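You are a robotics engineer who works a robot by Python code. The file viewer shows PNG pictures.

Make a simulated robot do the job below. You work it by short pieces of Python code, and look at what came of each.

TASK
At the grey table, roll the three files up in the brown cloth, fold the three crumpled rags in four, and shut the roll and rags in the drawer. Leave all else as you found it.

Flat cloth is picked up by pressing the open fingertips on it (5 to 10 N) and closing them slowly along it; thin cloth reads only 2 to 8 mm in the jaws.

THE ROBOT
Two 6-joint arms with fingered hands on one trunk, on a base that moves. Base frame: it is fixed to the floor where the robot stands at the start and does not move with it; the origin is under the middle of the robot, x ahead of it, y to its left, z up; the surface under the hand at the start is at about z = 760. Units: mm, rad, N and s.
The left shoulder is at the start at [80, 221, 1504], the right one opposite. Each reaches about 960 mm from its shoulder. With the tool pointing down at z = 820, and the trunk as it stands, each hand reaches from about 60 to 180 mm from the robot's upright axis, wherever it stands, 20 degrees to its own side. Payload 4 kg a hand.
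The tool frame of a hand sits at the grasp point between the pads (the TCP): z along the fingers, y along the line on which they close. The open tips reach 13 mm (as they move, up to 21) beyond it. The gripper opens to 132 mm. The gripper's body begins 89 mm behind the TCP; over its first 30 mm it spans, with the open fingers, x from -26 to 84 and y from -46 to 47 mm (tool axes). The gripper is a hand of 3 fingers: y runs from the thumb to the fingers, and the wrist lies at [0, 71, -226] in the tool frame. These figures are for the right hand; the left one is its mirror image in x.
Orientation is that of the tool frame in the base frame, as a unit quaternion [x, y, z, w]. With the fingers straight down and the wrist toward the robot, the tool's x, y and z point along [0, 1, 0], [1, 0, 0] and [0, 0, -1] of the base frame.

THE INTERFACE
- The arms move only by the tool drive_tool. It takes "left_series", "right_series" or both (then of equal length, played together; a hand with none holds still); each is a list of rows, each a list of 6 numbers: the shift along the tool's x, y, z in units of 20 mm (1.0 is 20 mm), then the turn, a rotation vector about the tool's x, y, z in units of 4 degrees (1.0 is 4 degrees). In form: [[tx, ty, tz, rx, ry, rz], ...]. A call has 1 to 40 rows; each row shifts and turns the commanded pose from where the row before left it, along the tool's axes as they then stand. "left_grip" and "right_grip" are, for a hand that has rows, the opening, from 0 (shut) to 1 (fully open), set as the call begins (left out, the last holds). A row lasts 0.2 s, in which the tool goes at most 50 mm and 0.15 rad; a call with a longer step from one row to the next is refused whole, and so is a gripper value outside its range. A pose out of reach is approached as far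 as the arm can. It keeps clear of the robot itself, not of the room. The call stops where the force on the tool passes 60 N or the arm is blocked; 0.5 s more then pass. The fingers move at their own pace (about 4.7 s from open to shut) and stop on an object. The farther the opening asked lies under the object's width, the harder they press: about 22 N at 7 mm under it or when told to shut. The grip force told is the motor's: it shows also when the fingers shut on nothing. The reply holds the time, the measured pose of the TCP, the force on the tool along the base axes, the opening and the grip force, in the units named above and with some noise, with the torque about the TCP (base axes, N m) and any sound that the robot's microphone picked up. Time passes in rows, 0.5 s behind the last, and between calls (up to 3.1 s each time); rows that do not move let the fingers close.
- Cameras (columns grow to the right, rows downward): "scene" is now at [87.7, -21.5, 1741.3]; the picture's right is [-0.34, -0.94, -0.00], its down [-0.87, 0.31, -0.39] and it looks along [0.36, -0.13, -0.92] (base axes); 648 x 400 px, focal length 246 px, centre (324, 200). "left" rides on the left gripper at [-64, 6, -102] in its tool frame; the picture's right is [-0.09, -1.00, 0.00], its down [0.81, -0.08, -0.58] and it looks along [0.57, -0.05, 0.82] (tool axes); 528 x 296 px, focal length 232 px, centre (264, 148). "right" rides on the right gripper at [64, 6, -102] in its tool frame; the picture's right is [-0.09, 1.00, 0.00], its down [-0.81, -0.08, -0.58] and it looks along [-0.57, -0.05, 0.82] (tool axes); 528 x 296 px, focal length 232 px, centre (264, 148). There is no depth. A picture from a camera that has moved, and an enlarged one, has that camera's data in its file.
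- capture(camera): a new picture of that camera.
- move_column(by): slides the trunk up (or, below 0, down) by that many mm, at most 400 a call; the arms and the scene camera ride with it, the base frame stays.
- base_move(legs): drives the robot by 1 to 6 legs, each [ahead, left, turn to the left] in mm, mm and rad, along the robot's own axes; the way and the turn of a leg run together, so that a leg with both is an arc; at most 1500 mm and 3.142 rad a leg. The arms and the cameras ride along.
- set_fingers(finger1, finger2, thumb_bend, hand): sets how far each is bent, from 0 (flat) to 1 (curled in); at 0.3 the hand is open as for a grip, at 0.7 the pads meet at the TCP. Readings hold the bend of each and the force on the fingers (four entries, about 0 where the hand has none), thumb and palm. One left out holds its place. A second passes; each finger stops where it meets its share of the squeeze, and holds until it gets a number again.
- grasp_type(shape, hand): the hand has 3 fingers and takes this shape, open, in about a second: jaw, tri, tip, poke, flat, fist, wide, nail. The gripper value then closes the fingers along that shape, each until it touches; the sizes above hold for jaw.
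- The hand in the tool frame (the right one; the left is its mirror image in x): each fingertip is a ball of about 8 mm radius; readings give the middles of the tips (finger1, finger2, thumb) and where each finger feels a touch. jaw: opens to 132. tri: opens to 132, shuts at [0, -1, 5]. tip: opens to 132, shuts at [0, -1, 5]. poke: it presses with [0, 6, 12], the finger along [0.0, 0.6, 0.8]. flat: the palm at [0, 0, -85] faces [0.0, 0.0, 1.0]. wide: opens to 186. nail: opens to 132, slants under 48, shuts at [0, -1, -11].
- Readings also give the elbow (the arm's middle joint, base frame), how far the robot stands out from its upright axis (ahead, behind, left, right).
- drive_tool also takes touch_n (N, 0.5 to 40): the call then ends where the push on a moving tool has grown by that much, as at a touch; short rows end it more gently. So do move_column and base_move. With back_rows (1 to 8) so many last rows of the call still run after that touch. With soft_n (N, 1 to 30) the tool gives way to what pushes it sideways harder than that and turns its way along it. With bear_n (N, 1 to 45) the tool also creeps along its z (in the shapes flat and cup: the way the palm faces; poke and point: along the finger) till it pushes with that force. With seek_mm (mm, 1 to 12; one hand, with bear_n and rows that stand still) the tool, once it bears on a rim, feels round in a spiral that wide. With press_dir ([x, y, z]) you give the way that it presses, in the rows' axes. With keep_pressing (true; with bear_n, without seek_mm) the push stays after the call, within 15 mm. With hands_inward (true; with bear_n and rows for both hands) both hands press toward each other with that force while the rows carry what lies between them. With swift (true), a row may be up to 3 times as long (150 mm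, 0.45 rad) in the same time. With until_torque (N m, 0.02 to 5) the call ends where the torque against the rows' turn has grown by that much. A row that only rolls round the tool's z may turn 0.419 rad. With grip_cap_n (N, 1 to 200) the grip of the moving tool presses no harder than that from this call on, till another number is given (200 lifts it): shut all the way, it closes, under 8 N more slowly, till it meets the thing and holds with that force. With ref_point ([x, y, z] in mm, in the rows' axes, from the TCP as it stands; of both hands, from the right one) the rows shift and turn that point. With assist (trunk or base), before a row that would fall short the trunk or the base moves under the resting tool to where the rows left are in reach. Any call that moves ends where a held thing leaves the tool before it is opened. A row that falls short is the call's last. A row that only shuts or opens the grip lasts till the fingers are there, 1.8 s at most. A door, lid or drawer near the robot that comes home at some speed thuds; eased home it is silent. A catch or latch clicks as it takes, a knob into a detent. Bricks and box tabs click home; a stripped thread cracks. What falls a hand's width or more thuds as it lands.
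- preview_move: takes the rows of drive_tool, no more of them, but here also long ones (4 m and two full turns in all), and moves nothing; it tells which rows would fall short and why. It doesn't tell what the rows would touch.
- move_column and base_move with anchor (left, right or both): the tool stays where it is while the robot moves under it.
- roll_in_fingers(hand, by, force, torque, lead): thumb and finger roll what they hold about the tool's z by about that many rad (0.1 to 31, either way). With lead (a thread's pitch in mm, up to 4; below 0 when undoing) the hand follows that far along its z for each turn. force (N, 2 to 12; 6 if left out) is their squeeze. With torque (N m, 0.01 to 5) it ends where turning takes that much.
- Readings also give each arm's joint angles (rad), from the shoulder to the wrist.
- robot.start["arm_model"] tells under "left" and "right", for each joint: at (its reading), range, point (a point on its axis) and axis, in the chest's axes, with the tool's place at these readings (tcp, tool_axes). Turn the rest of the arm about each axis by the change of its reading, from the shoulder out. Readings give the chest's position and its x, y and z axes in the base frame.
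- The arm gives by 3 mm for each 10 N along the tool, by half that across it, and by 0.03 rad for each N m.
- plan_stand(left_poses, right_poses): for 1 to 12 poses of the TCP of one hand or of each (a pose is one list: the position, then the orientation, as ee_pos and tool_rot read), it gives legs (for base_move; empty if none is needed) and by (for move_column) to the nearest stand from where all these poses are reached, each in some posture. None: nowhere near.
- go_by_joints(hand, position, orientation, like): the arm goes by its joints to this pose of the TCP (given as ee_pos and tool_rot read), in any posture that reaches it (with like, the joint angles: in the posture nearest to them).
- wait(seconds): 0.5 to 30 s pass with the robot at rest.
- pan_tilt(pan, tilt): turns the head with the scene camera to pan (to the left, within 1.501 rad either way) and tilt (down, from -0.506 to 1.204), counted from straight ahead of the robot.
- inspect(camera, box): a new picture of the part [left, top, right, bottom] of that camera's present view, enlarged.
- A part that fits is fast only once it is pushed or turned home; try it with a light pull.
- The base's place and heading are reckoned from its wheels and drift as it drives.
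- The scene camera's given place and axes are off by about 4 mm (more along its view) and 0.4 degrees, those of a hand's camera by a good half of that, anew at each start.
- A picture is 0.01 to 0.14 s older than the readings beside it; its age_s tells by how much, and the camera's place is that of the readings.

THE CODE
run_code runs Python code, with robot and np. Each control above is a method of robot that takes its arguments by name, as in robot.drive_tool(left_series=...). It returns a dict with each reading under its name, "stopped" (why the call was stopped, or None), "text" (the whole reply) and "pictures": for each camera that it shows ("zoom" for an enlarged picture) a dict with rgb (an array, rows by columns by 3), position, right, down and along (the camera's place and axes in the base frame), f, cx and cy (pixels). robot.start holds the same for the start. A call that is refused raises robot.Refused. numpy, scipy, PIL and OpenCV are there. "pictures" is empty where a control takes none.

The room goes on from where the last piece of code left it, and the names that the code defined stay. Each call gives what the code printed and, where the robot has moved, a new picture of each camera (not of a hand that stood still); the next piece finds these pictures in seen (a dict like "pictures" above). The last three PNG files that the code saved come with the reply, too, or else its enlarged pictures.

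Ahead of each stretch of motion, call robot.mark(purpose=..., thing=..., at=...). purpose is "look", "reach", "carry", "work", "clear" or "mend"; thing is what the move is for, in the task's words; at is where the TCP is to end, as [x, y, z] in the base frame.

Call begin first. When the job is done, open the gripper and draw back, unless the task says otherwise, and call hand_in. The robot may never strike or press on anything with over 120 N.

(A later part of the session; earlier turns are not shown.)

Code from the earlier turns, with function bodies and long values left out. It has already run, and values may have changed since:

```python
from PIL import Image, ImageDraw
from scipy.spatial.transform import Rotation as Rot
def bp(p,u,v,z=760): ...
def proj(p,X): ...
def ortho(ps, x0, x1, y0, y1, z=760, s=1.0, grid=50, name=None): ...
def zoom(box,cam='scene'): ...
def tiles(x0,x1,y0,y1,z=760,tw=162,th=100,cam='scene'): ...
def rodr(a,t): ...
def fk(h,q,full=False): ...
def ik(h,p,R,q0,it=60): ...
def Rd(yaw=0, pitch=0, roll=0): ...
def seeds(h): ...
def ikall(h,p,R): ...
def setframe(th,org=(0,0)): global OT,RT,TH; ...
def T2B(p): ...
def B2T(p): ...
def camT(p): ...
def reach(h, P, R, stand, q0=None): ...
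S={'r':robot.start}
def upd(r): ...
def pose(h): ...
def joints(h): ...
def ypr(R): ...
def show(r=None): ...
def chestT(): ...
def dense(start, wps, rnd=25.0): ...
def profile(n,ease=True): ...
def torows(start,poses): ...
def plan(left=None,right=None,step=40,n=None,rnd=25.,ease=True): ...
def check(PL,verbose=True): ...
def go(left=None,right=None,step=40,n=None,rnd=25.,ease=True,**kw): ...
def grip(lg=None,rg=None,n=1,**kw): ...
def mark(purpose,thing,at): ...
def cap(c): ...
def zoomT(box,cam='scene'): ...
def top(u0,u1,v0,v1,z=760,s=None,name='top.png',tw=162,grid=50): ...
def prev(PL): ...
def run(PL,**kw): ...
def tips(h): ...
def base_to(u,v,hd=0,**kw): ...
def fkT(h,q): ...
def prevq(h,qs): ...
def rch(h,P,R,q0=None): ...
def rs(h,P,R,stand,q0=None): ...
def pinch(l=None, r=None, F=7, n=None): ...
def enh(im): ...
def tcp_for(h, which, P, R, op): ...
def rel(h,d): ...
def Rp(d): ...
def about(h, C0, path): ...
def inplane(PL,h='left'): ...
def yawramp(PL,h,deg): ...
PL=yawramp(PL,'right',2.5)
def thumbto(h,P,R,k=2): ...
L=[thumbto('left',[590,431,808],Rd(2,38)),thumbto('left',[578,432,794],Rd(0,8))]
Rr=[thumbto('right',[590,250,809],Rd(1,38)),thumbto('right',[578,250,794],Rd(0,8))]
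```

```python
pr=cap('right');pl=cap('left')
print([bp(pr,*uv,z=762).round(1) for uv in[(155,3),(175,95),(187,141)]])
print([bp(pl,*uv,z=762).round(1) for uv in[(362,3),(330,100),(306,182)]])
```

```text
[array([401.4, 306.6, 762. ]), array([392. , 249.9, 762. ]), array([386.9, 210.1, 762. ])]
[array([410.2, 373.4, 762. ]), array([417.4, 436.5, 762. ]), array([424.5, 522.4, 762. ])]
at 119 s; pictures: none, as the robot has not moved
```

```python
mark('reach','the near edge of the brown cloth',[419,247,775])
go(left=[([447,467,802],Rd(-7,7)),([447,467,777],Rd(-7,0.5))],right=[([419,247,802],Rd(-7,5)),([419,247,777],Rd(-7,0))],lg=30,rg=30,step=22,rnd=10)
mark('work','the near edge of the brown cloth',[419,247,775])
pinch(l=30,r=30)
go(left=[([462,465,803],Rd(-7,7))],right=[([436,245,803],Rd(-7,5))],n=4)
```

```text
t 120.6 stopped: None | base [ 53. 187.] 0.3 chest z 1503.7
  left [443.9 466.5 778.1] ypr [-6.9  0.7  0. ] open 30.9 gripF 0.0 F [ 0.1 -0.5  0.1] ff [0.0, 0.0, 0.0, 0.0, 0.0, 0.0] q [ 0.12  0.06  1.24 -0.17 -1.97 -0.26]
  right [416.  246.8 778.3] ypr [-6.9 -0.   0. ] open 30.4 gripF 0.1 F [-0.2  0.4 -0.4] ff [0.1, 0.0, 0.0, 0.0, 0.1, 0.0] q [-0.65  0.25  0.99  0.48 -1.76  0.74]
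   left joints allow a turn about the tool's z of: [2.618, -3.316] | right joints allow a turn about the tool's z of: [2.094, -3.84]
t 121.5 stopped: None | base [ 53. 187.] 0.3 chest z 1503.8
  left [443.6 466.5 774.8] ypr [-6.9  0.7  0. ] open 31.1 gripF 0.0 F [-0.5 -0.4  1.4] ff [0.0, 0.0, 0.0, 0.0, 0.7, 0.0] q [ 0.12  0.06  1.23 -0.17 -1.96 -0.26]
  right [415.9 246.6 775.1] ypr [-6.9  0.2  0. ] open 30.4 gripF 0.1 F [0.3 0.1 2.8] ff [0.0, 0.1, 0.0, 0.0, 0.0, 0.0] q [-0.65  0.26  0.98  0.47 -1.75  0.74]
   left joints allow a turn about the tool's z of: [2.793, -3.316] | right joints allow a turn about the tool's z of: [2.094, -3.84]
t 124.1 stopped: None | base [ 53. 187.] 0.3 chest z 1503.7
  left [444.4 465.9 775.3] ypr [-6.9  0.8 -0. ] open 0.0 gripF 21.8 F [ 0.8 -1.3  6. ] ff [0.0, 0.1, 0.0, 0.0, 0.0, 0.0] q [ 0.12  0.07  1.23 -0.17 -1.96 -0.26]
  right [416.4 247.5 775.3] ypr [-6.9  0.1  0.2] open 0.0 gripF 22.1 F [-0.   0.8  6.3] ff [0.0, 0.1, 0.0, 0.0, 0.0, 0.0] q [-0.65  0.26  0.97  0.48 -1.74  0.74]
   left joints allow a turn about the tool's z of: [2.793, -3.316] | right joints allow a turn about the tool's z of: [2.094, -3.84]
t 125.4 stopped: None | base [ 51. 191.] 0.3 chest z 1503.7
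  left [461.4 465.4 800.5] ypr [-6.7  6.6 -0. ] open 0.0 gripF 22.3 F [ 0.2 -2.5 -0.8] ff [0.0, 0.0, 0.0, 0.1, 0.0, 0.1] q [ 0.13  0.02  1.38 -0.15 -1.96 -0.27]
  right [436.  244.9 800.4] ypr [-7.   4.7  0. ] open 0.0 gripF 22.4 F [ 0.5  1.8 -0.4] ff [0.0, 0.0, 0.0, 0.1, 0.0, 0.0] q [-0.65  0.22  1.12  0.43 -1.79  0.77]
   left joints allow a turn about the tool's z of: [2.618, -3.316] | right joints allow a turn about the tool's z of: [2.094, -3.84]
at 125 s; pictures: scene, right, left
```

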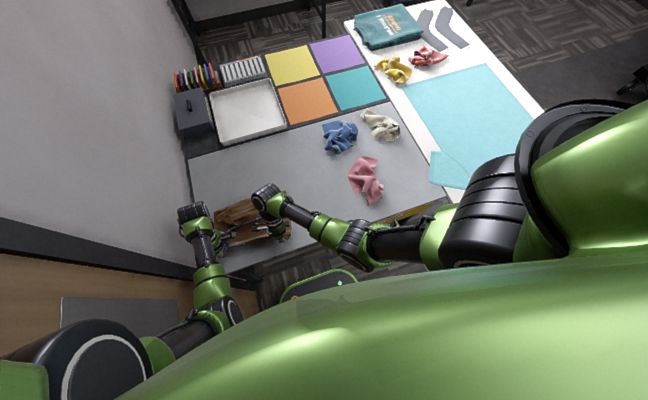

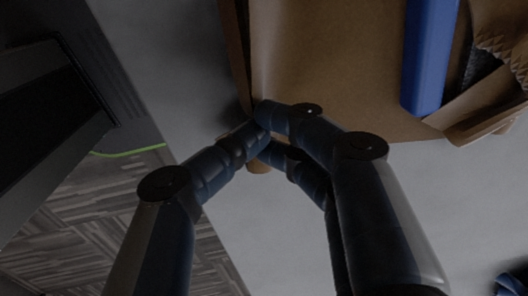

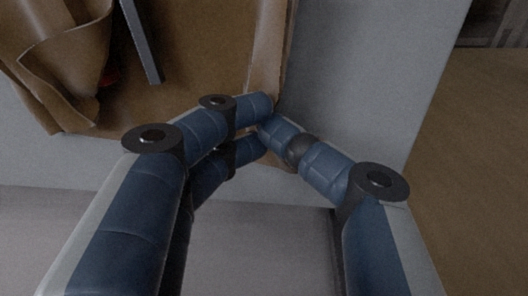

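```python
mark('work','the brown cloth, round the files',[640,232,845])
go(left=[([485,460,824],Rd(-5,10)),([512,452,836],Rd(-2,14))],right=[([462,242,834],Rd(-5,10)),([506,232,850],Rd(-2,16))],step=26,rnd=12)
r=upd(robot.base_move(legs=[[125,0,0]]));show()
top(460,780,150,530,z=772,tw=108,grid=20);
```

```text
t 127.2 stopped: None | base [ 51. 191.] 0.3 chest z 1503.7
  left [511.9 451.9 836.8] ypr [-2.5 14.1 -0.1] open 0.0 gripF 22.0 F [ 0.2 -2.  -0.9] ff [0.0, 0.0, 0.1, 0.0, 0.1, 0.1] q [ 0.1   0.04  1.47 -0.07 -1.96 -0.16]
  right [505.2 232.  850.2] ypr [-2.1 16.3 -0.2] open 0.0 gripF 22.2 F [ 0.4  1.4 -0.2] ff [0.0, 0.0, 0.0, 0.1, 0.0, 0.0] q [-0.61  0.22  1.29  0.25 -1.84  0.68]
   left joints allow a turn about the tool's z of: [2.793, -3.142] | right joints allow a turn about the tool's z of: [2.269, -3.84]
t 129.5 stopped: None | base [178. 192.] 0.2 chest z 1503.7
  left [638.5 450.1 837. ] ypr [-2.7 14.1 -0.1] open 0.0 gripF 22.3 F [ 0.2 -0.9 -1.1] ff [0.0, 0.0, 0.1, 0.0, 0.0, 0.0] q [ 0.1   0.05  1.47 -0.07 -1.96 -0.16]
  right [630.9 229.7 850.3] ypr [-2.3 16.4 -0.2] open 0.0 gripF 22.1 F [-0.2  0.6 -0.5] ff [0.0, 0.1, 0.1, 0.0, 0.0, 0.1] q [-0.61  0.22  1.29  0.25 -1.84  0.68]
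at 130 s; pictures: scene, right, left, top.png
```

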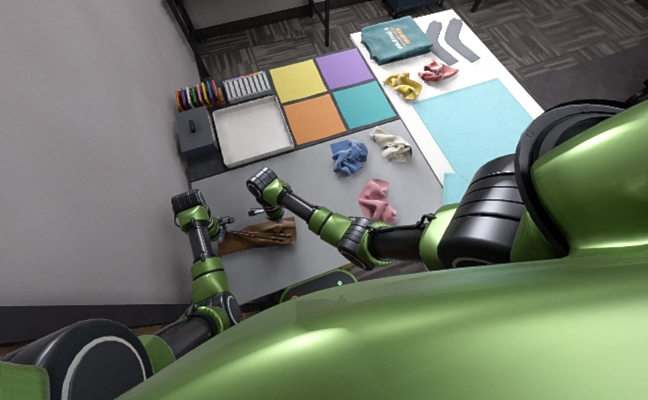

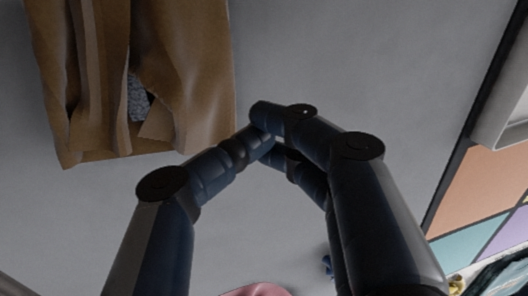

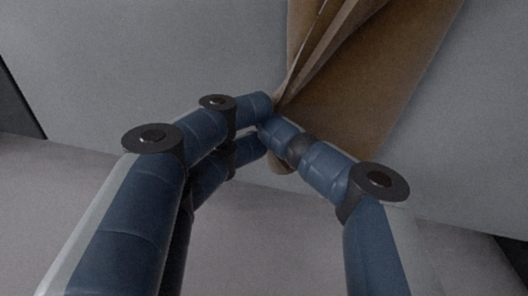

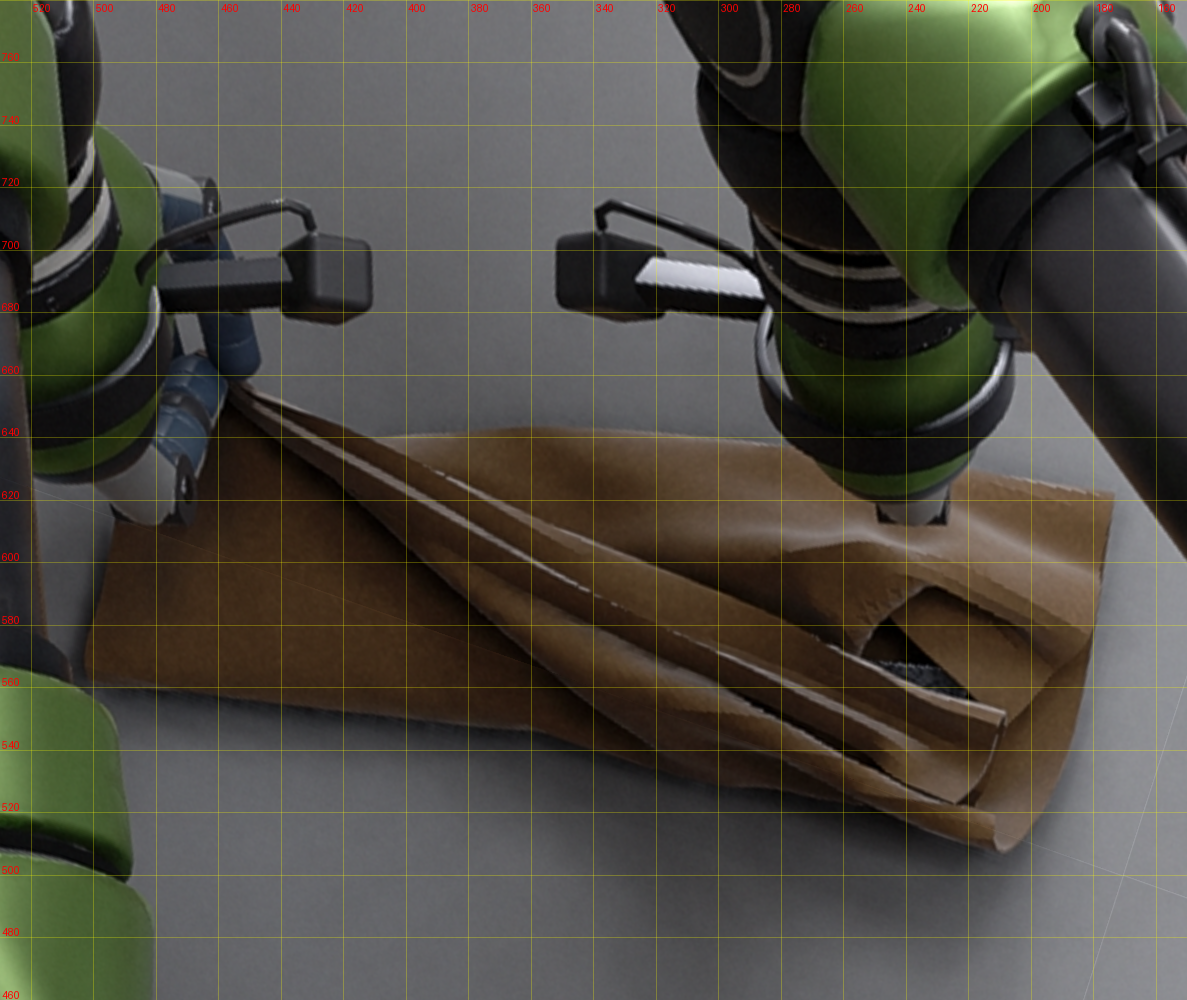

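```python
p=zoom([255,205,315,255]);Image.fromarray(enh(p['rgb'])).resize((p['rgb'].shape[1]*2,p['rgb'].shape[0]*2),Image.BICUBIC).save('a.png')
p=zoom([10,0,250,200],'right');Image.fromarray(enh(p['rgb'])).resize((p['rgb'].shape[1]*2,p['rgb'].shape[0]*2),Image.BICUBIC).save('b.png')
def tri(obs):
    A=np.zeros((3,3));b=np.zeros(3);ds=[]
    for p,u,v in obs:
        d=p['along']+p['right']*(u-p['cx'])/p['f']+p['down']*(v-p['cy'])/p['f'];d=d/np.linalg.norm(d)
        M=np.eye(3)-np.outer(d,d);A+=M;b+=M@p['position'];ds.append((M,p['position']))
    X=np.linalg.solve(A,b);return X.round(1),[round(float(np.linalg.norm(M@(X-c))),1) for M,c in ds]
sc=cap('scene');pr=cap('right')
uv=proj(sc,[552,208,772]);print(tri([(sc,*uv),(pr,132,155)]))
```

```text
(array([545.4, 206.9, 794.8]), [0.2, 0.2])
at 134 s; pictures: a.png, b.png
```

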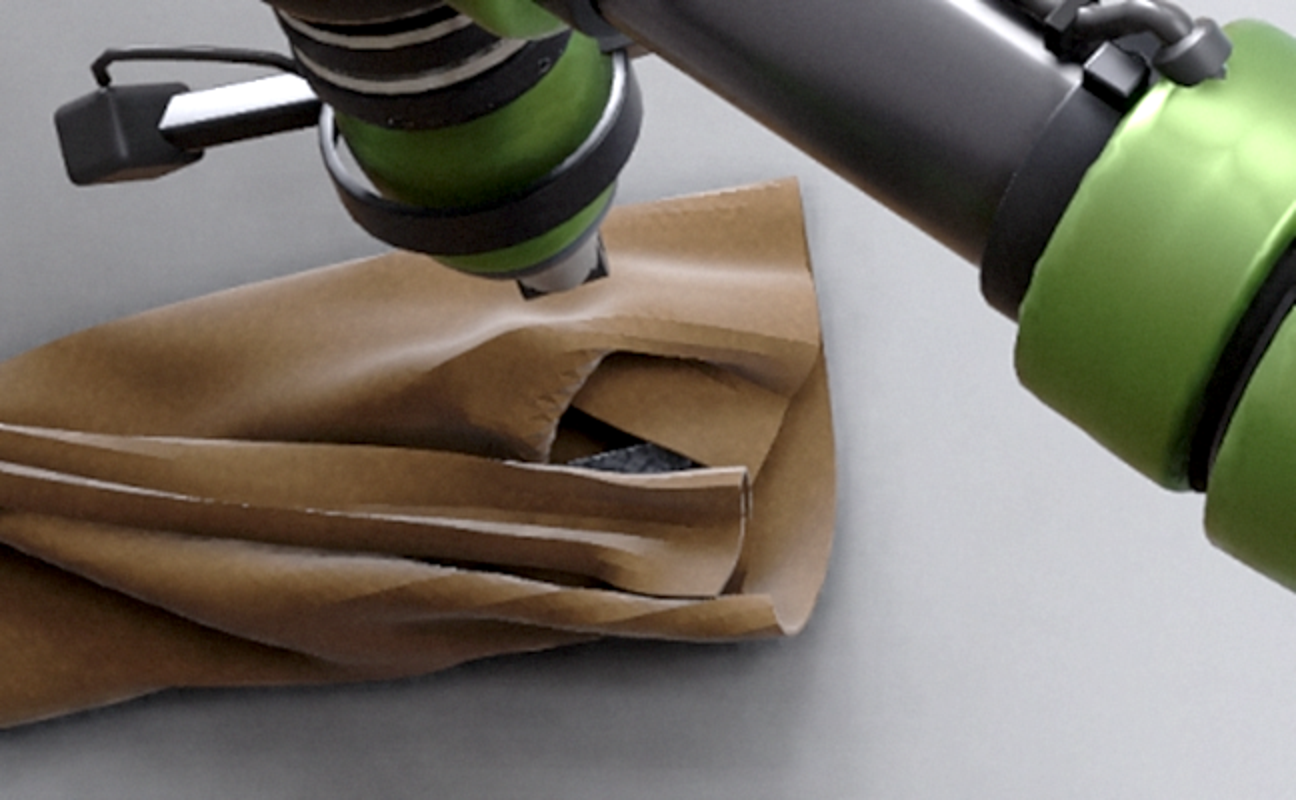

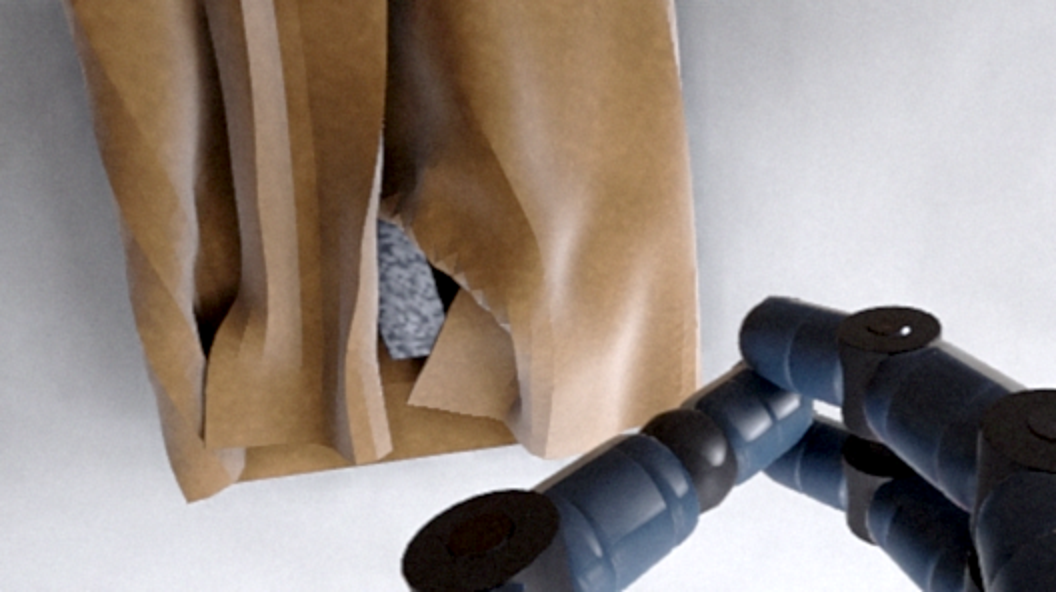

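```python
a=zoomT([255,205,315,255]);b=zoomT([10,0,250,200],'right')
for n,pa,pb in[('corner',(718,597),(206,446)),('fold',(747,470),(360,460)),('ridge2',(776,597),(237,482)),('low',(790,634),(190,500))]:
    print(n,tri([(a,pa[0]/2,pa[1]/2),(b,pb[0]/2,pb[1]/2)]))
```

```text
corner (array([515.3, 222.9, 798.1]), [0.3, 0.3])
fold (array([542. , 208.5, 798.1]), [2.1, 2.1])
ridge2 (array([512.1, 209.7, 792.4]), [0.1, 0.1])
low (array([502. , 209. , 793.6]), [0.0, 0.0])
at 137 s; pictures: 322_zoom.png, 323_zoom.png
```

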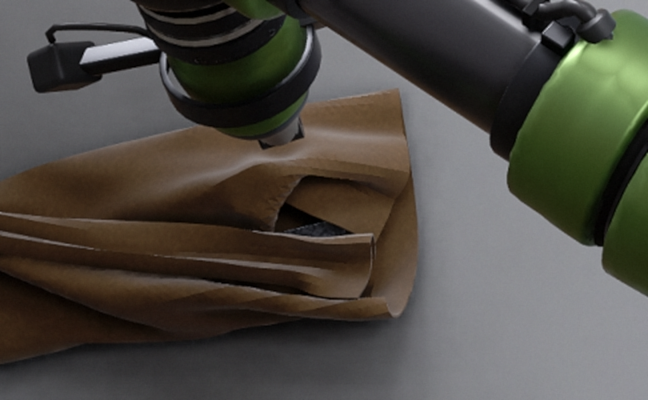

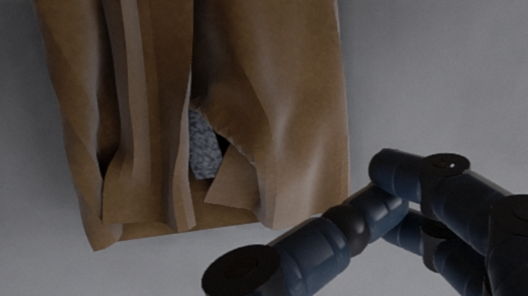

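```python
mark('mend','the near edge of the brown cloth',[543,232,796])
go(right=[([548,232,832],Rd(-13,7)),([543,232,795.5],Rd(-15,0))],rg=31,step=24,rnd=15)
a=cap('right')
grip(rg=0,n=6)
go(right=[([565,232,828],Rd(-12,6))],n=4)
Image.fromarray(np.hstack([enh(a['rgb']),enh(cap('right')['rgb'])])).save('a.png')
```

```text
t 139.1 stopped: None | base [178. 192.] 0.2 chest z 1503.7
  left [638.8 450.  836.9] ypr [-2.7 14.1 -0.1] open 0.0 gripF 22.3 F [ 0.3 -1.1 -1.2] ff [0.0, 0.0, 0.0, 0.1, 0.0, 0.0] q [ 0.1   0.04  1.47 -0.07 -1.96 -0.16]
  right [543.2 232.  795.5] ypr [-14.9  -0.    0.2] open 32.1 gripF 0.2 F [ 0.3 -0.2 -0.8] ff [0.1, 0.1, 0.0, 0.1, 0.0, 0.1] q [-0.61  0.18  1.14  0.53 -1.78  0.86]
   right joints allow a turn about the tool's z of: [1.92, -4.014]
t 140.9 stopped: None | base [178. 192.] 0.2 chest z 1503.7
  left [638.8 449.9 836.7] ypr [-2.7 14.1 -0.1] open 0.0 gripF 22.1 F [ 0.2 -1.1 -1. ] ff [0.0, 0.1, 0.0, 0.0, 0.1, 0.0] q [ 0.1   0.05  1.47 -0.07 -1.96 -0.16]
  right [543.5 232.1 796.7] ypr [-14.9   0.    0.3] open 0.0 gripF 5.9 F [-0.   0.6  2.8] ff [0.0, 0.0, 0.1, 0.0, 0.1, 0.0] q [-0.61  0.18  1.15  0.53 -1.79  0.86]
   right joints allow a turn about the tool's z of: [1.92, -4.014]
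t 142.3 stopped: None | base [178. 192.] 0.2 chest z 1503.7
  left [638.9 450.1 836.8] ypr [-2.7 14.1 -0.1] open 0.0 gripF 22.1 F [ 0.3 -0.9 -1.2] ff [0.1, 0.1, 0.0, 0.0, 0.0, 0.1] q [ 0.1   0.05  1.47 -0.07 -1.96 -0.16]
  right [565.  232.1 826.3] ypr [-12.1   5.9  -0.4] open 0.0 gripF 9.4 F [-0.9 -0.4 -0.9] ff [0.0, 0.0, 0.0, 0.1, 0.0, 0.0] q [-0.63  0.17  1.27  0.44 -1.84  0.88]
   right joints allow a turn about the tool's z of: [2.094, -0.524]
at 142 s; pictures: scene, right, a.png
```

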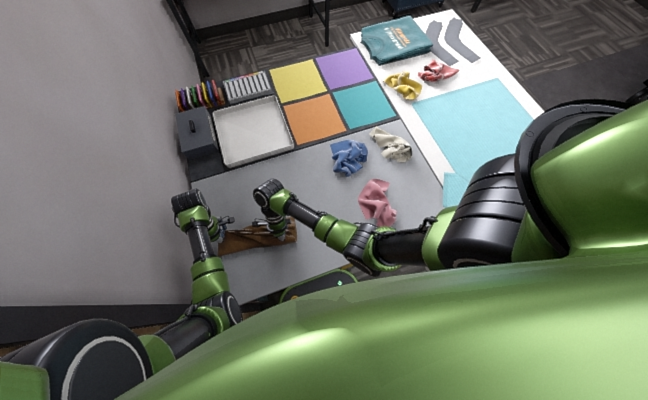

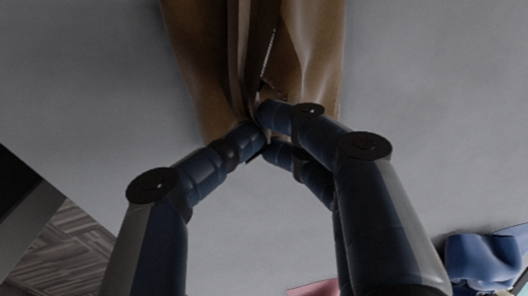

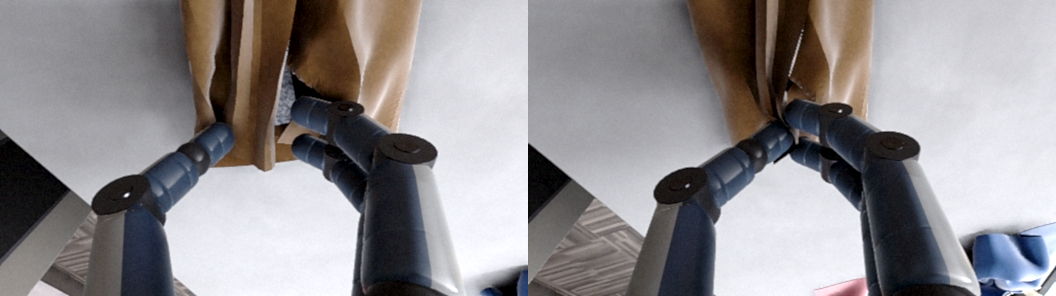

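```python
grip(rg=0,n=2)
mark('work','the brown cloth, round the files',[640,222,836])
go(right=[([640,222,836],Rd(-3,14))],step=20)
top(460,780,150,530,z=772,tw=108,grid=20);
```

```text
t 145.9 stopped: None | base [178. 192.] 0.2 chest z 1503.7
  left [638.9 450.1 836.8] ypr [-2.7 14.1 -0.1] open 0.0 gripF 22.1 F [ 0.2 -0.7 -0.9] ff [0.1, 0.1, 0.0, 0.0, 0.0, 0.0] q [ 0.1   0.05  1.47 -0.07 -1.96 -0.16]
  right [564.8 232.  826.3] ypr [-12.1   5.9  -0.4] open 0.0 gripF 9.5 F [-0.   0.1 -1.3] ff [0.0, 0.1, 0.0, 0.1, 0.0, 0.0] q [-0.63  0.17  1.27  0.44 -1.84  0.88]
   right joints allow a turn about the tool's z of: [2.094, -0.524]
t 147.8 stopped: None | base [178. 192.] 0.2 chest z 1503.7
  left [639.  450.1 836.8] ypr [-2.7 14.1 -0.1] open 0.0 gripF 21.7 F [ 0.3 -0.5 -1. ] ff [0.0, 0.0, 0.0, 0.1, 0.0, 0.0] q [ 0.1   0.04  1.47 -0.07 -1.96 -0.16]
  right [639.9 222.3 836.1] ypr [-3. 14.  0.] open 0.0 gripF 10.0 F [ 0.1 -0.3 -0.5] ff [0.0, 0.1, 0.0, 0.1, 0.1, 0.0] q [-0.57  0.26  1.2   0.27 -1.82  0.64]
   right joints allow a turn about the tool's z of: [2.269, -3.84]
at 148 s; pictures: scene, right, top.png
```

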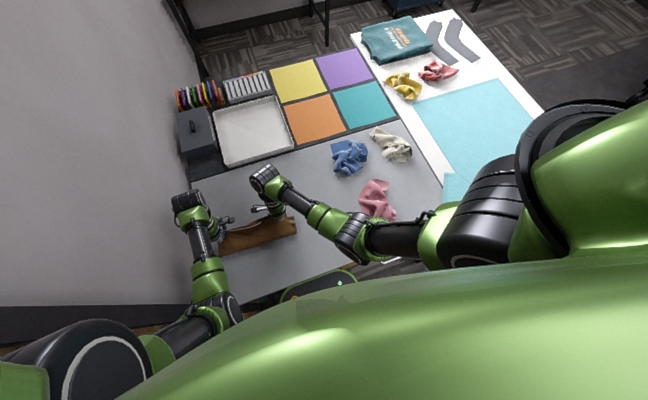

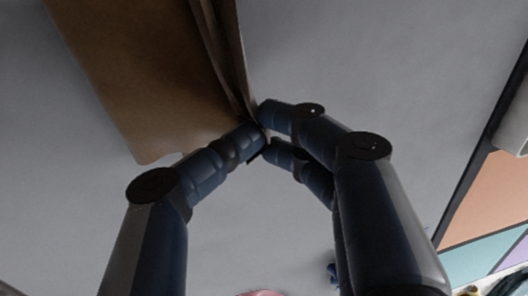

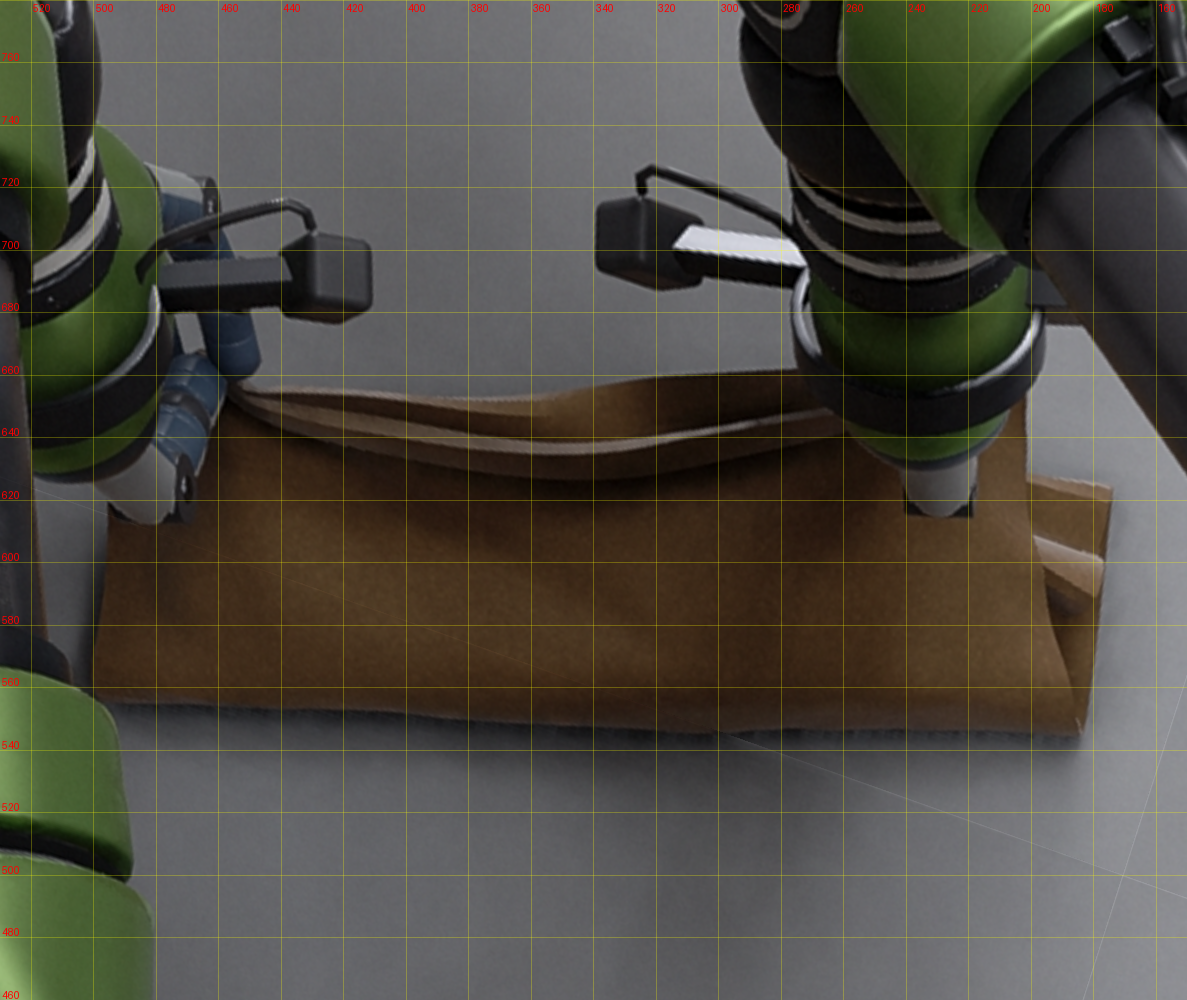

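```python
mark('work','the brown cloth, round the files',[750,222,836])
r=upd(robot.base_move(legs=[[55,0,0]]));show()
a=top(520,800,150,530,z=772,tw=108,grid=20,name='a.png',s=2.6)
```

```text
t 149.8 stopped: None | base [234. 194.] 0.1 chest z 1503.7
  left [691.8 451.  837.6] ypr [-2.5 14.1 -0.1] open 0.0 gripF 22.0 F [ 0.4 -0.5 -1.4] ff [0.0, 0.0, 0.1, 0.1, 0.1, 0.1] q [ 0.1   0.04  1.47 -0.07 -1.96 -0.16]
  right [693.4 223.  836.9] ypr [-2.9 14.1  0. ] open 0.0 gripF 10.0 F [ 0.9  0.4 -0.8] ff [0.1, 0.0, 0.0, 0.1, 0.0, 0.0] q [-0.57  0.26  1.2   0.27 -1.82  0.64]
at 150 s; pictures: scene, right, left, a.png
```

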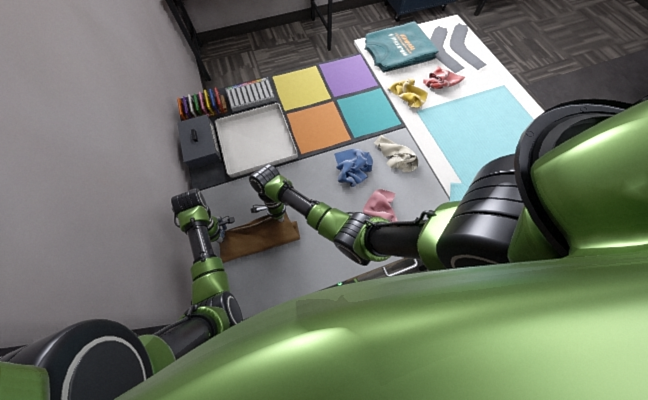

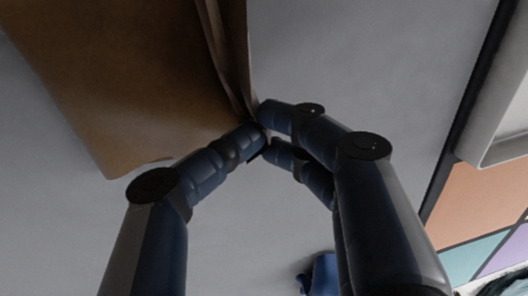

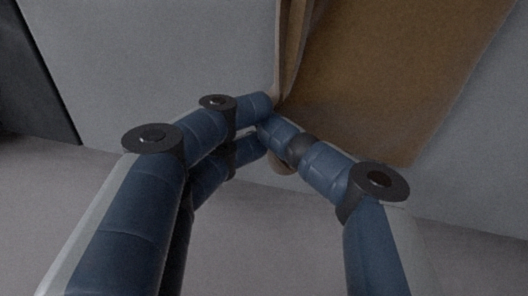

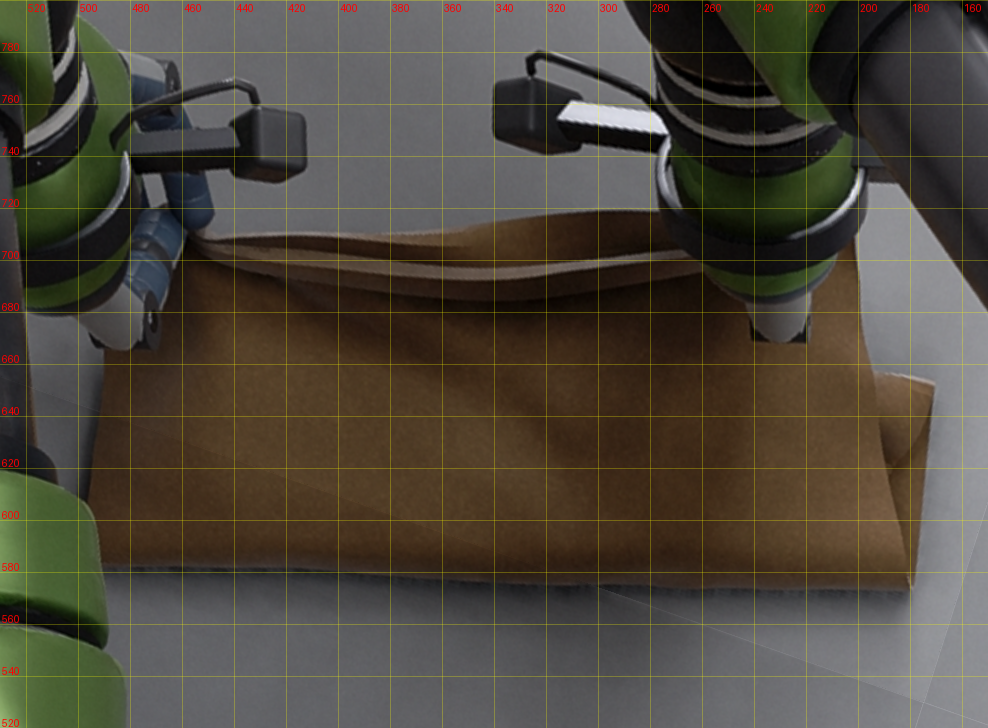

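```python
PL=plan(left=[([668,450,878],Rd(-1,24)),([612,449,922],Rd(0,36))],right=[([670,224,878],Rd(-1,24)),([612,225,922],Rd(0,36))],step=22)
print(check(PL),prev(PL))
mark('work','the brown cloth, round the files',[612,225,922])
run(PL)
Image.fromarray(np.hstack([enh(cap('left')['rgb']),enh(cap('right')['rgb'])])).save('a.png')
top(520,800,150,530,z=772,tw=108,grid=20,s=2.6);
```

```text
left 8 rows; bad [] max dq 0.11 q end [ 0.16 -0.41  2.1  -0.01 -1.75 -0.17] max link v 452
right 8 rows; bad [] max dq 0.11 q end [-0.85 -0.11  1.85  0.06 -1.78  0.86] max link v 225
True []
t 155.1 stopped: None | base [234. 194.] 0.1 chest z 1503.7
  left [613.1 448.7 921.9] ypr [ 0.1 36.   0. ] open 0.0 gripF 22.2 F [ 1.1 -1.  -1.9] ff [0.1, 0.0, 0.0, 0.0, 0.1, 0.0] q [ 0.17 -0.42  2.1  -0.01 -1.75 -0.18]
  right [613.  225.  921.7] ypr [ 0.  35.7 -0.1] open 0.0 gripF 10.1 F [ 0.4 -0.3 -0.1] ff [0.1, 0.0, 0.1, 0.1, 0.0, 0.0] q [-0.85 -0.11  1.84  0.06 -1.79  0.87]
   left joints allow a turn about the tool's z of: [2.793, -0.349] | right joints allow a turn about the tool's z of: [1.92, -0.698]
at 155 s; pictures: scene, right, left, a.png, top.png
```

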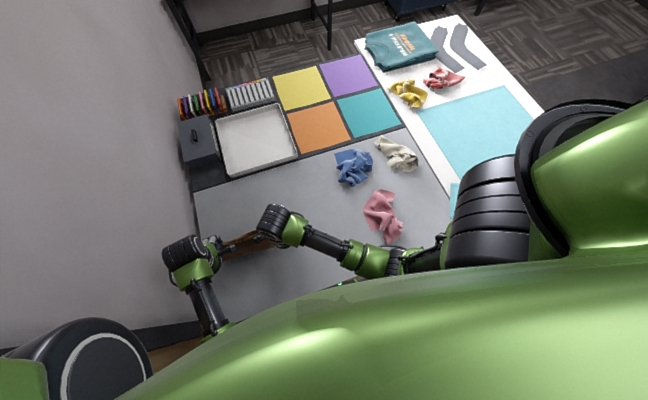

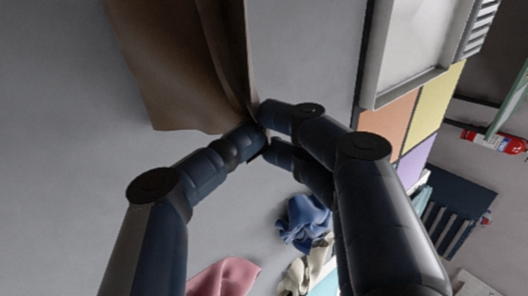

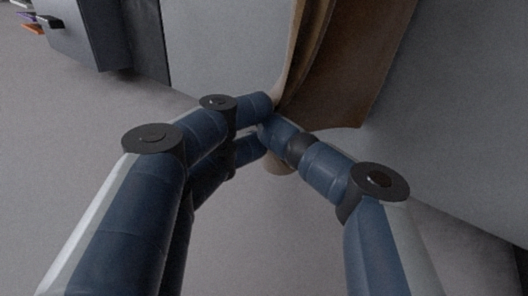

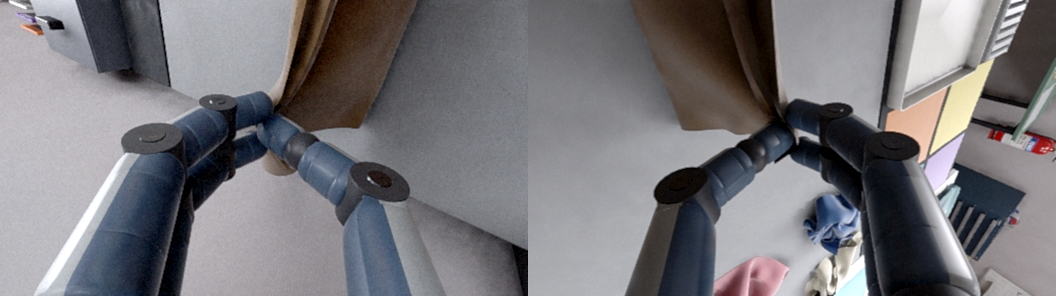

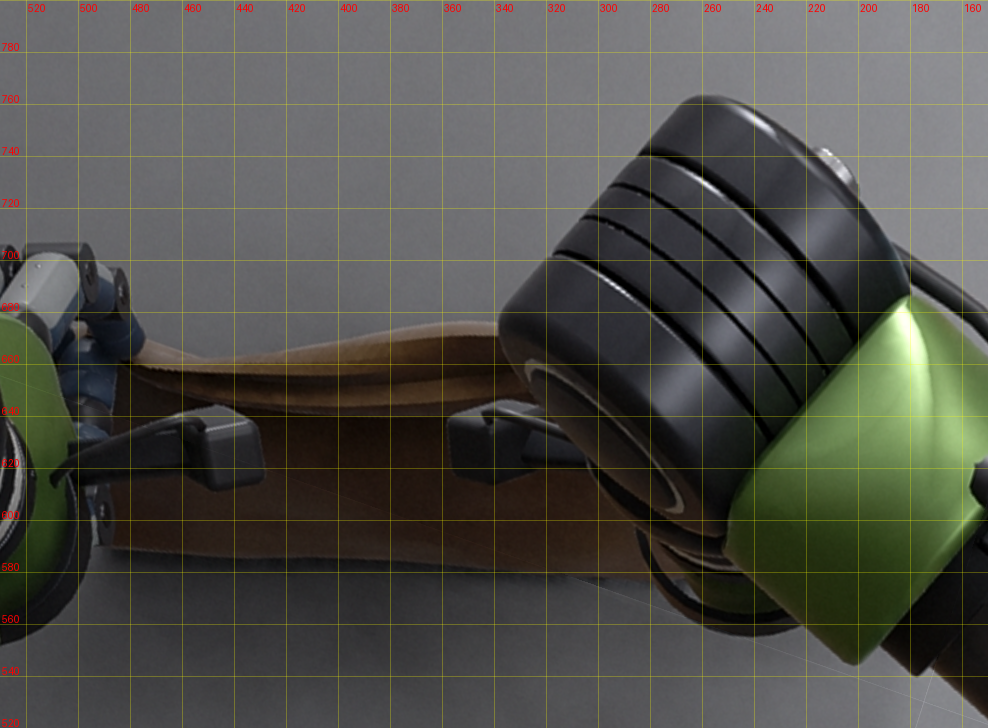

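```python
L=[([614,449,936],Rd(0,38)),([680,449,898],Rd(0,28)),([720,449,840],Rd(0,20)),([722,449,786],Rd(0,14))]
Rr=[([614,225,936],Rd(0,38)),([680,224,898],Rd(0,28)),([720,223,840],Rd(0,20)),([720,223,786],Rd(0,14))]
PL=plan(left=L[:1],right=Rr[:1],n=3);run(PL)
mark('work','the brown cloth, round the files',[720,223,786])
go(left=L[1:],right=Rr[1:],step=26,rnd=20)
top(520,800,150,530,z=775,tw=108,grid=20,s=2.6);
```

```text
t 159.8 stopped: None | base [234. 194.] 0.1 chest z 1503.7
  left [614.4 448.7 935.9] ypr [-0.2 37.9  0.3] open 0.0 gripF 22.6 F [ 0.9 -1.8 -2.1] ff [0.0, 0.1, 0.0, 0.1, 0.1, 0.0] q [ 0.17 -0.43  2.14 -0.01 -1.74 -0.18]
  right [614.  224.9 935.6] ypr [ 0.1 38.3  0.1] open 0.0 gripF 9.9 F [ 0.1 -0.4 -0.2] ff [0.1, 0.1, 0.1, 0.0, 0.0, 0.0] q [-0.87 -0.12  1.89  0.02 -1.78  0.88]
   left joints allow a turn about the tool's z of: [2.793, -0.175] | right joints allow a turn about the tool's z of: [1.92, -0.524]
t 162.4 stopped: None | base [234. 194.] 0.1 chest z 1503.7
  left [722.1 448.3 786.2] ypr [ 0.  14.1 -0.3] open 0.0 gripF 22.1 F [0. 0. 0.] ff [0.0, 0.0, 0.0, 0.1, 0.0, 0.1] q [ 0.09  0.16  1.17 -0.04 -1.78 -0.1 ]
  right [720.3 223.3 785.9] ypr [-0.  14.3  0. ] open 0.0 gripF 9.9 F [-0.5  0.2  0.1] ff [0.0, 0.1, 0.0, 0.0, 0.0, 0.0] q [-0.55  0.39  0.84  0.23 -1.62  0.52]
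   left joints allow a turn about the tool's z of: [2.793, -2.967] | right joints allow a turn about the tool's z of: [2.269, -3.665]
at 163 s; pictures: scene, right, left, top.png
```

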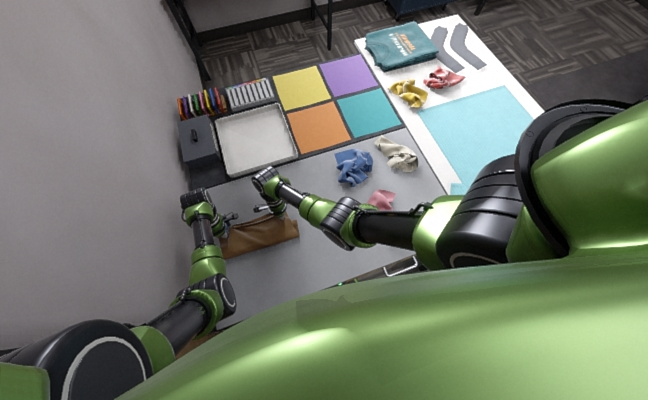

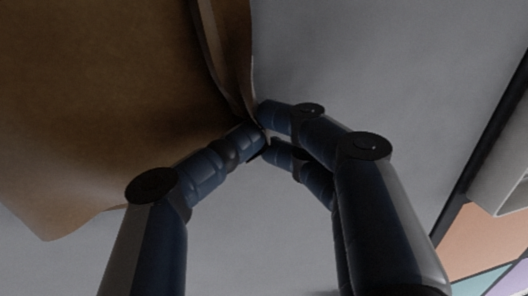

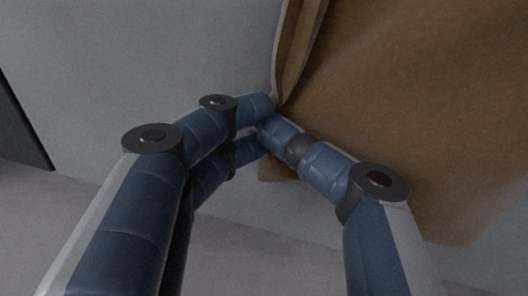

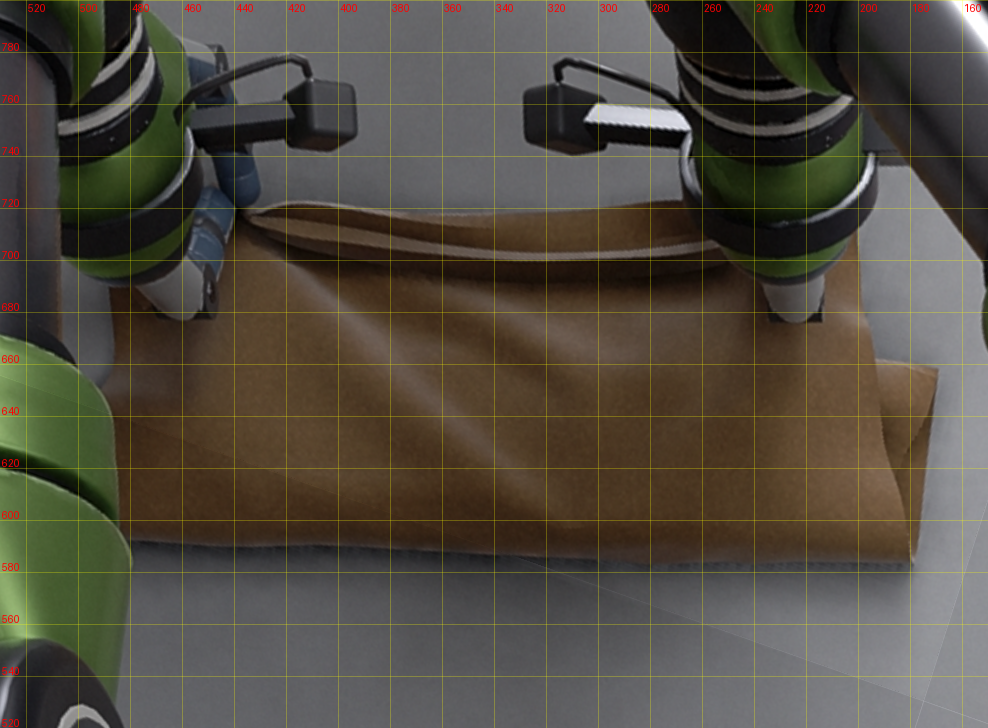

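```python
mark('clear','the end of the brown cloth',[770,223,800])
go(left=[([728,448,783],Rd(0,16)),([775,448,785],Rd(0,20)),([772,446,820],Rd(0,20))],right=[([726,223,783],Rd(0,16)),([772,223,785],Rd(0,20)),([768,226,820],Rd(0,20))],lg=22,rg=22,step=16,rnd=8)
mark('reach','the roll',[622,250,825])
go(left=[([700,436,836],Rd(0,14)),([626,432,828],Rd(0,10))],right=[([700,244,836],Rd(0,14)),([622,248,828],Rd(0,10))],lg=84,rg=84,step=30)
top(520,800,150,530,z=775,tw=108,grid=20,s=2.6);
```

```text
t 164.7 stopped: None | base [234. 194.] 0.1 chest z 1503.7
  left [772.1 446.  818.9] ypr [ 0.  20.1 -0.2] open 22.1 gripF 0.1 F [ 0.1 -0.7 -1.1] ff [0.0, 0.0, 0.0, 0.1, 0.1, 0.1] q [ 0.08  0.21  1.22 -0.03 -1.77 -0.08]
  right [768.1 226.1 819. ] ypr [ 0.1 19.7 -0.2] open 23.1 gripF 0.0 F [-0.   0.7 -0.2] ff [0.1, 0.0, 0.1, 0.1, 0.1, 0.0] q [-0.53  0.43  0.89  0.17 -1.63  0.51]
   left joints allow a turn about the tool's z of: [2.793, -2.967] | right joints allow a turn about the tool's z of: [2.269, -3.491]
left 7 rows; bad [5, 6] max dq 0.08 q end [ 0.06 -0.09  1.58 -0.04 -2.01 -0.07] max link v 445
t 166.8 stopped: None | base [234. 194.] 0.1 chest z 1503.7
  left [626.8 432.2 827.4] ypr [-0.1 10.5  0.2] open 83.4 gripF 0.0 F [ 0.7 -0.1 -0.3] ff [0.1, 0.0, 0.0, 0.0, 0.1, 0.0] q [ 0.06 -0.09  1.59 -0.04 -2.01 -0.07]
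  right [622.  247.8 829.3] ypr [-0.1  9.8  0. ] open 84.0 gripF 0.0 F [ 0.1  0.  -0.8] ff [0.1, 0.0, 0.0, 0.1, 0.0, 0.0] q [-0.69  0.18  1.28  0.34 -1.86  0.72]
   left joints allow a turn about the tool's z of: [2.793, 0.0] | right joints allow a turn about the tool's z of: [2.094, -3.84]
at 167 s; pictures: scene, right, left, top.png
```

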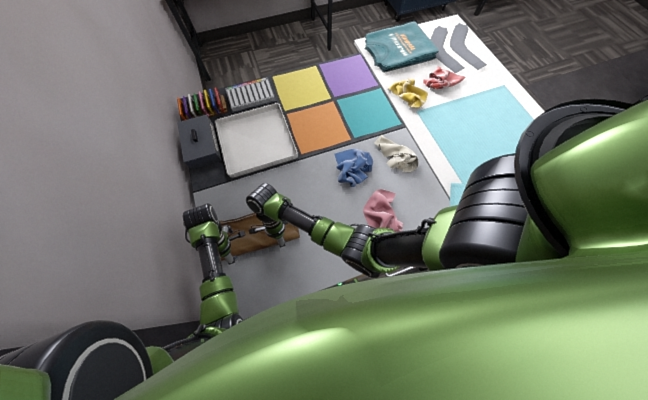

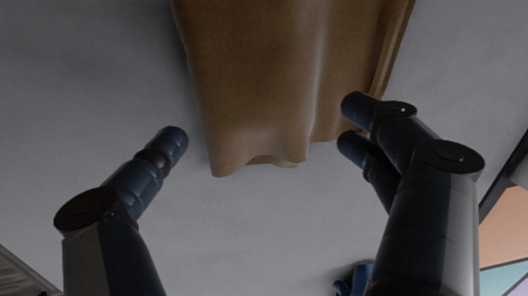

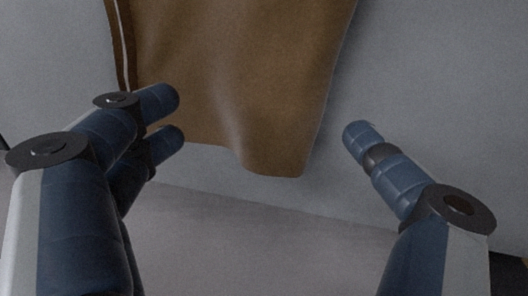

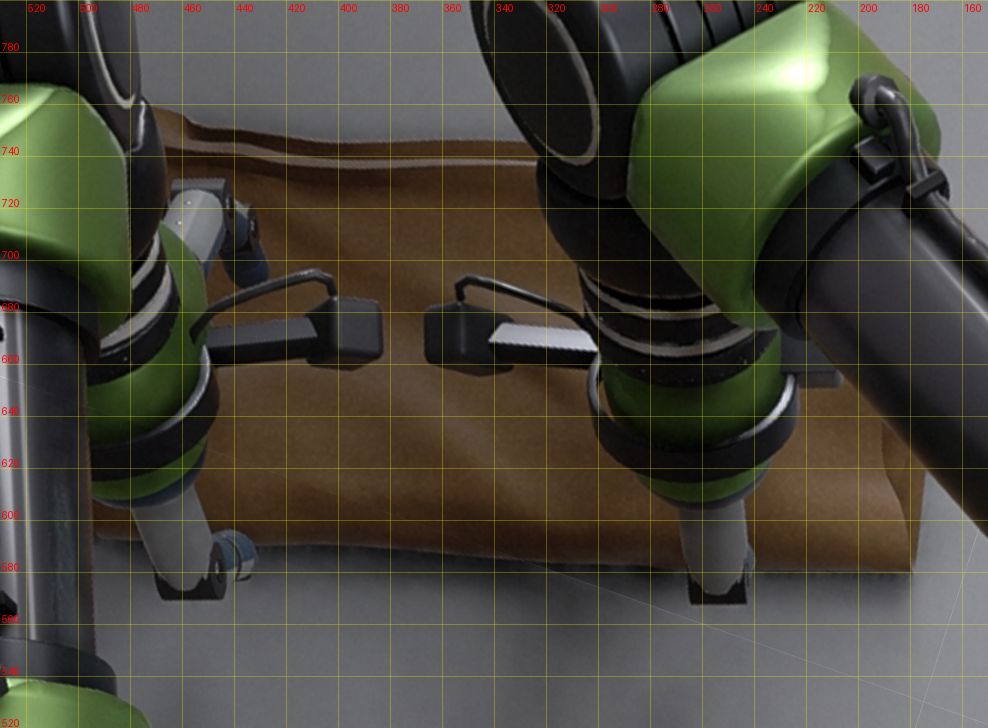

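```python
pl=cap('left');pr=cap('right')
print([bp(pl,*uv,z=778).round() for uv in[(232,125),(245,165),(303,172),(325,100)]],[bp(pr,*uv,z=778).round() for uv in[(213,174),(190,70),(305,160),(322,70)]])
mark('reach','the roll',[620,250,775])
go(left=[([623,432,800],Rd(0,5)),([623,432,775.5],Rd(0,0.5))],right=[([619,250,800],Rd(0,3)),([619,250,775.5],Rd(0,0))],step=14,rnd=8)
Image.fromarray(np.hstack([enh(cap('left')['rgb']),enh(cap('right')['rgb'])])).save('a.png')
mark('work','the roll',[620,250,775])
grip(lg=0,rg=0,n=12,grip_cap_n=9)
print(tips('left').round(1),tips('right').round(1),S['r']['left_bend'],S['r']['right_bend'])
```

```text
[array([658., 460., 778.]), array([646., 497., 778.]), array([597., 493., 778.]), array([594., 428., 778.])] [array([581., 187., 778.]), array([585., 272., 778.]), array([661., 183., 778.]), array([672., 260., 778.])]
left 7 rows; bad [1] max dq 0.07 q end [ 0.05  0.06  1.24 -0.04 -1.98 -0.06] max link v 432
t 168.8 stopped: None | base [234. 194.] 0.1 chest z 1503.7
  left [621.8 431.8 777.1] ypr [-0.1  0.  -0.2] open 83.4 gripF 0.0 F [0.  0.  0.2] ff [0.1, 0.0, 0.0, 0.0, 0.0, 0.0] q [ 0.06  0.06  1.24 -0.04 -2.   -0.06]
  right [619.6 250.5 775.2] ypr [-0.1  0.1  0.1] open 84.0 gripF 0.1 F [0.3 1.2 0.2] ff [0.0, 0.0, 0.1, 0.0, 0.0, 0.0] q [-0.64  0.35  0.84  0.4  -1.76  0.6 ]
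   left joints allow a turn about the tool's z of: [2.967, -3.142] | right joints allow a turn about the tool's z of: [2.269, -3.84]
t 172.8 stopped: None | base [234. 194.] 0.1 chest z 1503.7
  left [621.7 431.9 776.8] ypr [-0.1 -0.   0. ] open 29.4 gripF 8.8 F [-0.7  0.9  0.6] ff [0.0, 0.1, 0.0, 0.0, 0.2, 0.0] q [ 0.06  0.06  1.24 -0.04 -2.   -0.06]
  right [619.6 250.2 775.1] ypr [-0.1  0.1  0.1] open 39.9 gripF 9.2 F [ 1.  -0.4 -0.9] ff [0.0, 0.1, 0.2, 0.0, 0.1, 0.0] q [-0.64  0.35  0.84  0.41 -1.76  0.6 ]
   left joints allow a turn about the tool's z of: [2.967, -3.142] | right joints allow a turn about the tool's z of: [2.269, -3.84]
[[641.2 420.  771.4]
 [642.  443.8 772.9]
 [597.5 432.  773.6]] [[643.6 261.8 770.8]
 [640.8 238.  770.9]
 [587.5 249.8 771.2]] [0.63, 0.63, 0.6] [0.6, 0.62, 0.55]
at 173 s; pictures: scene, right, left, a.png
```

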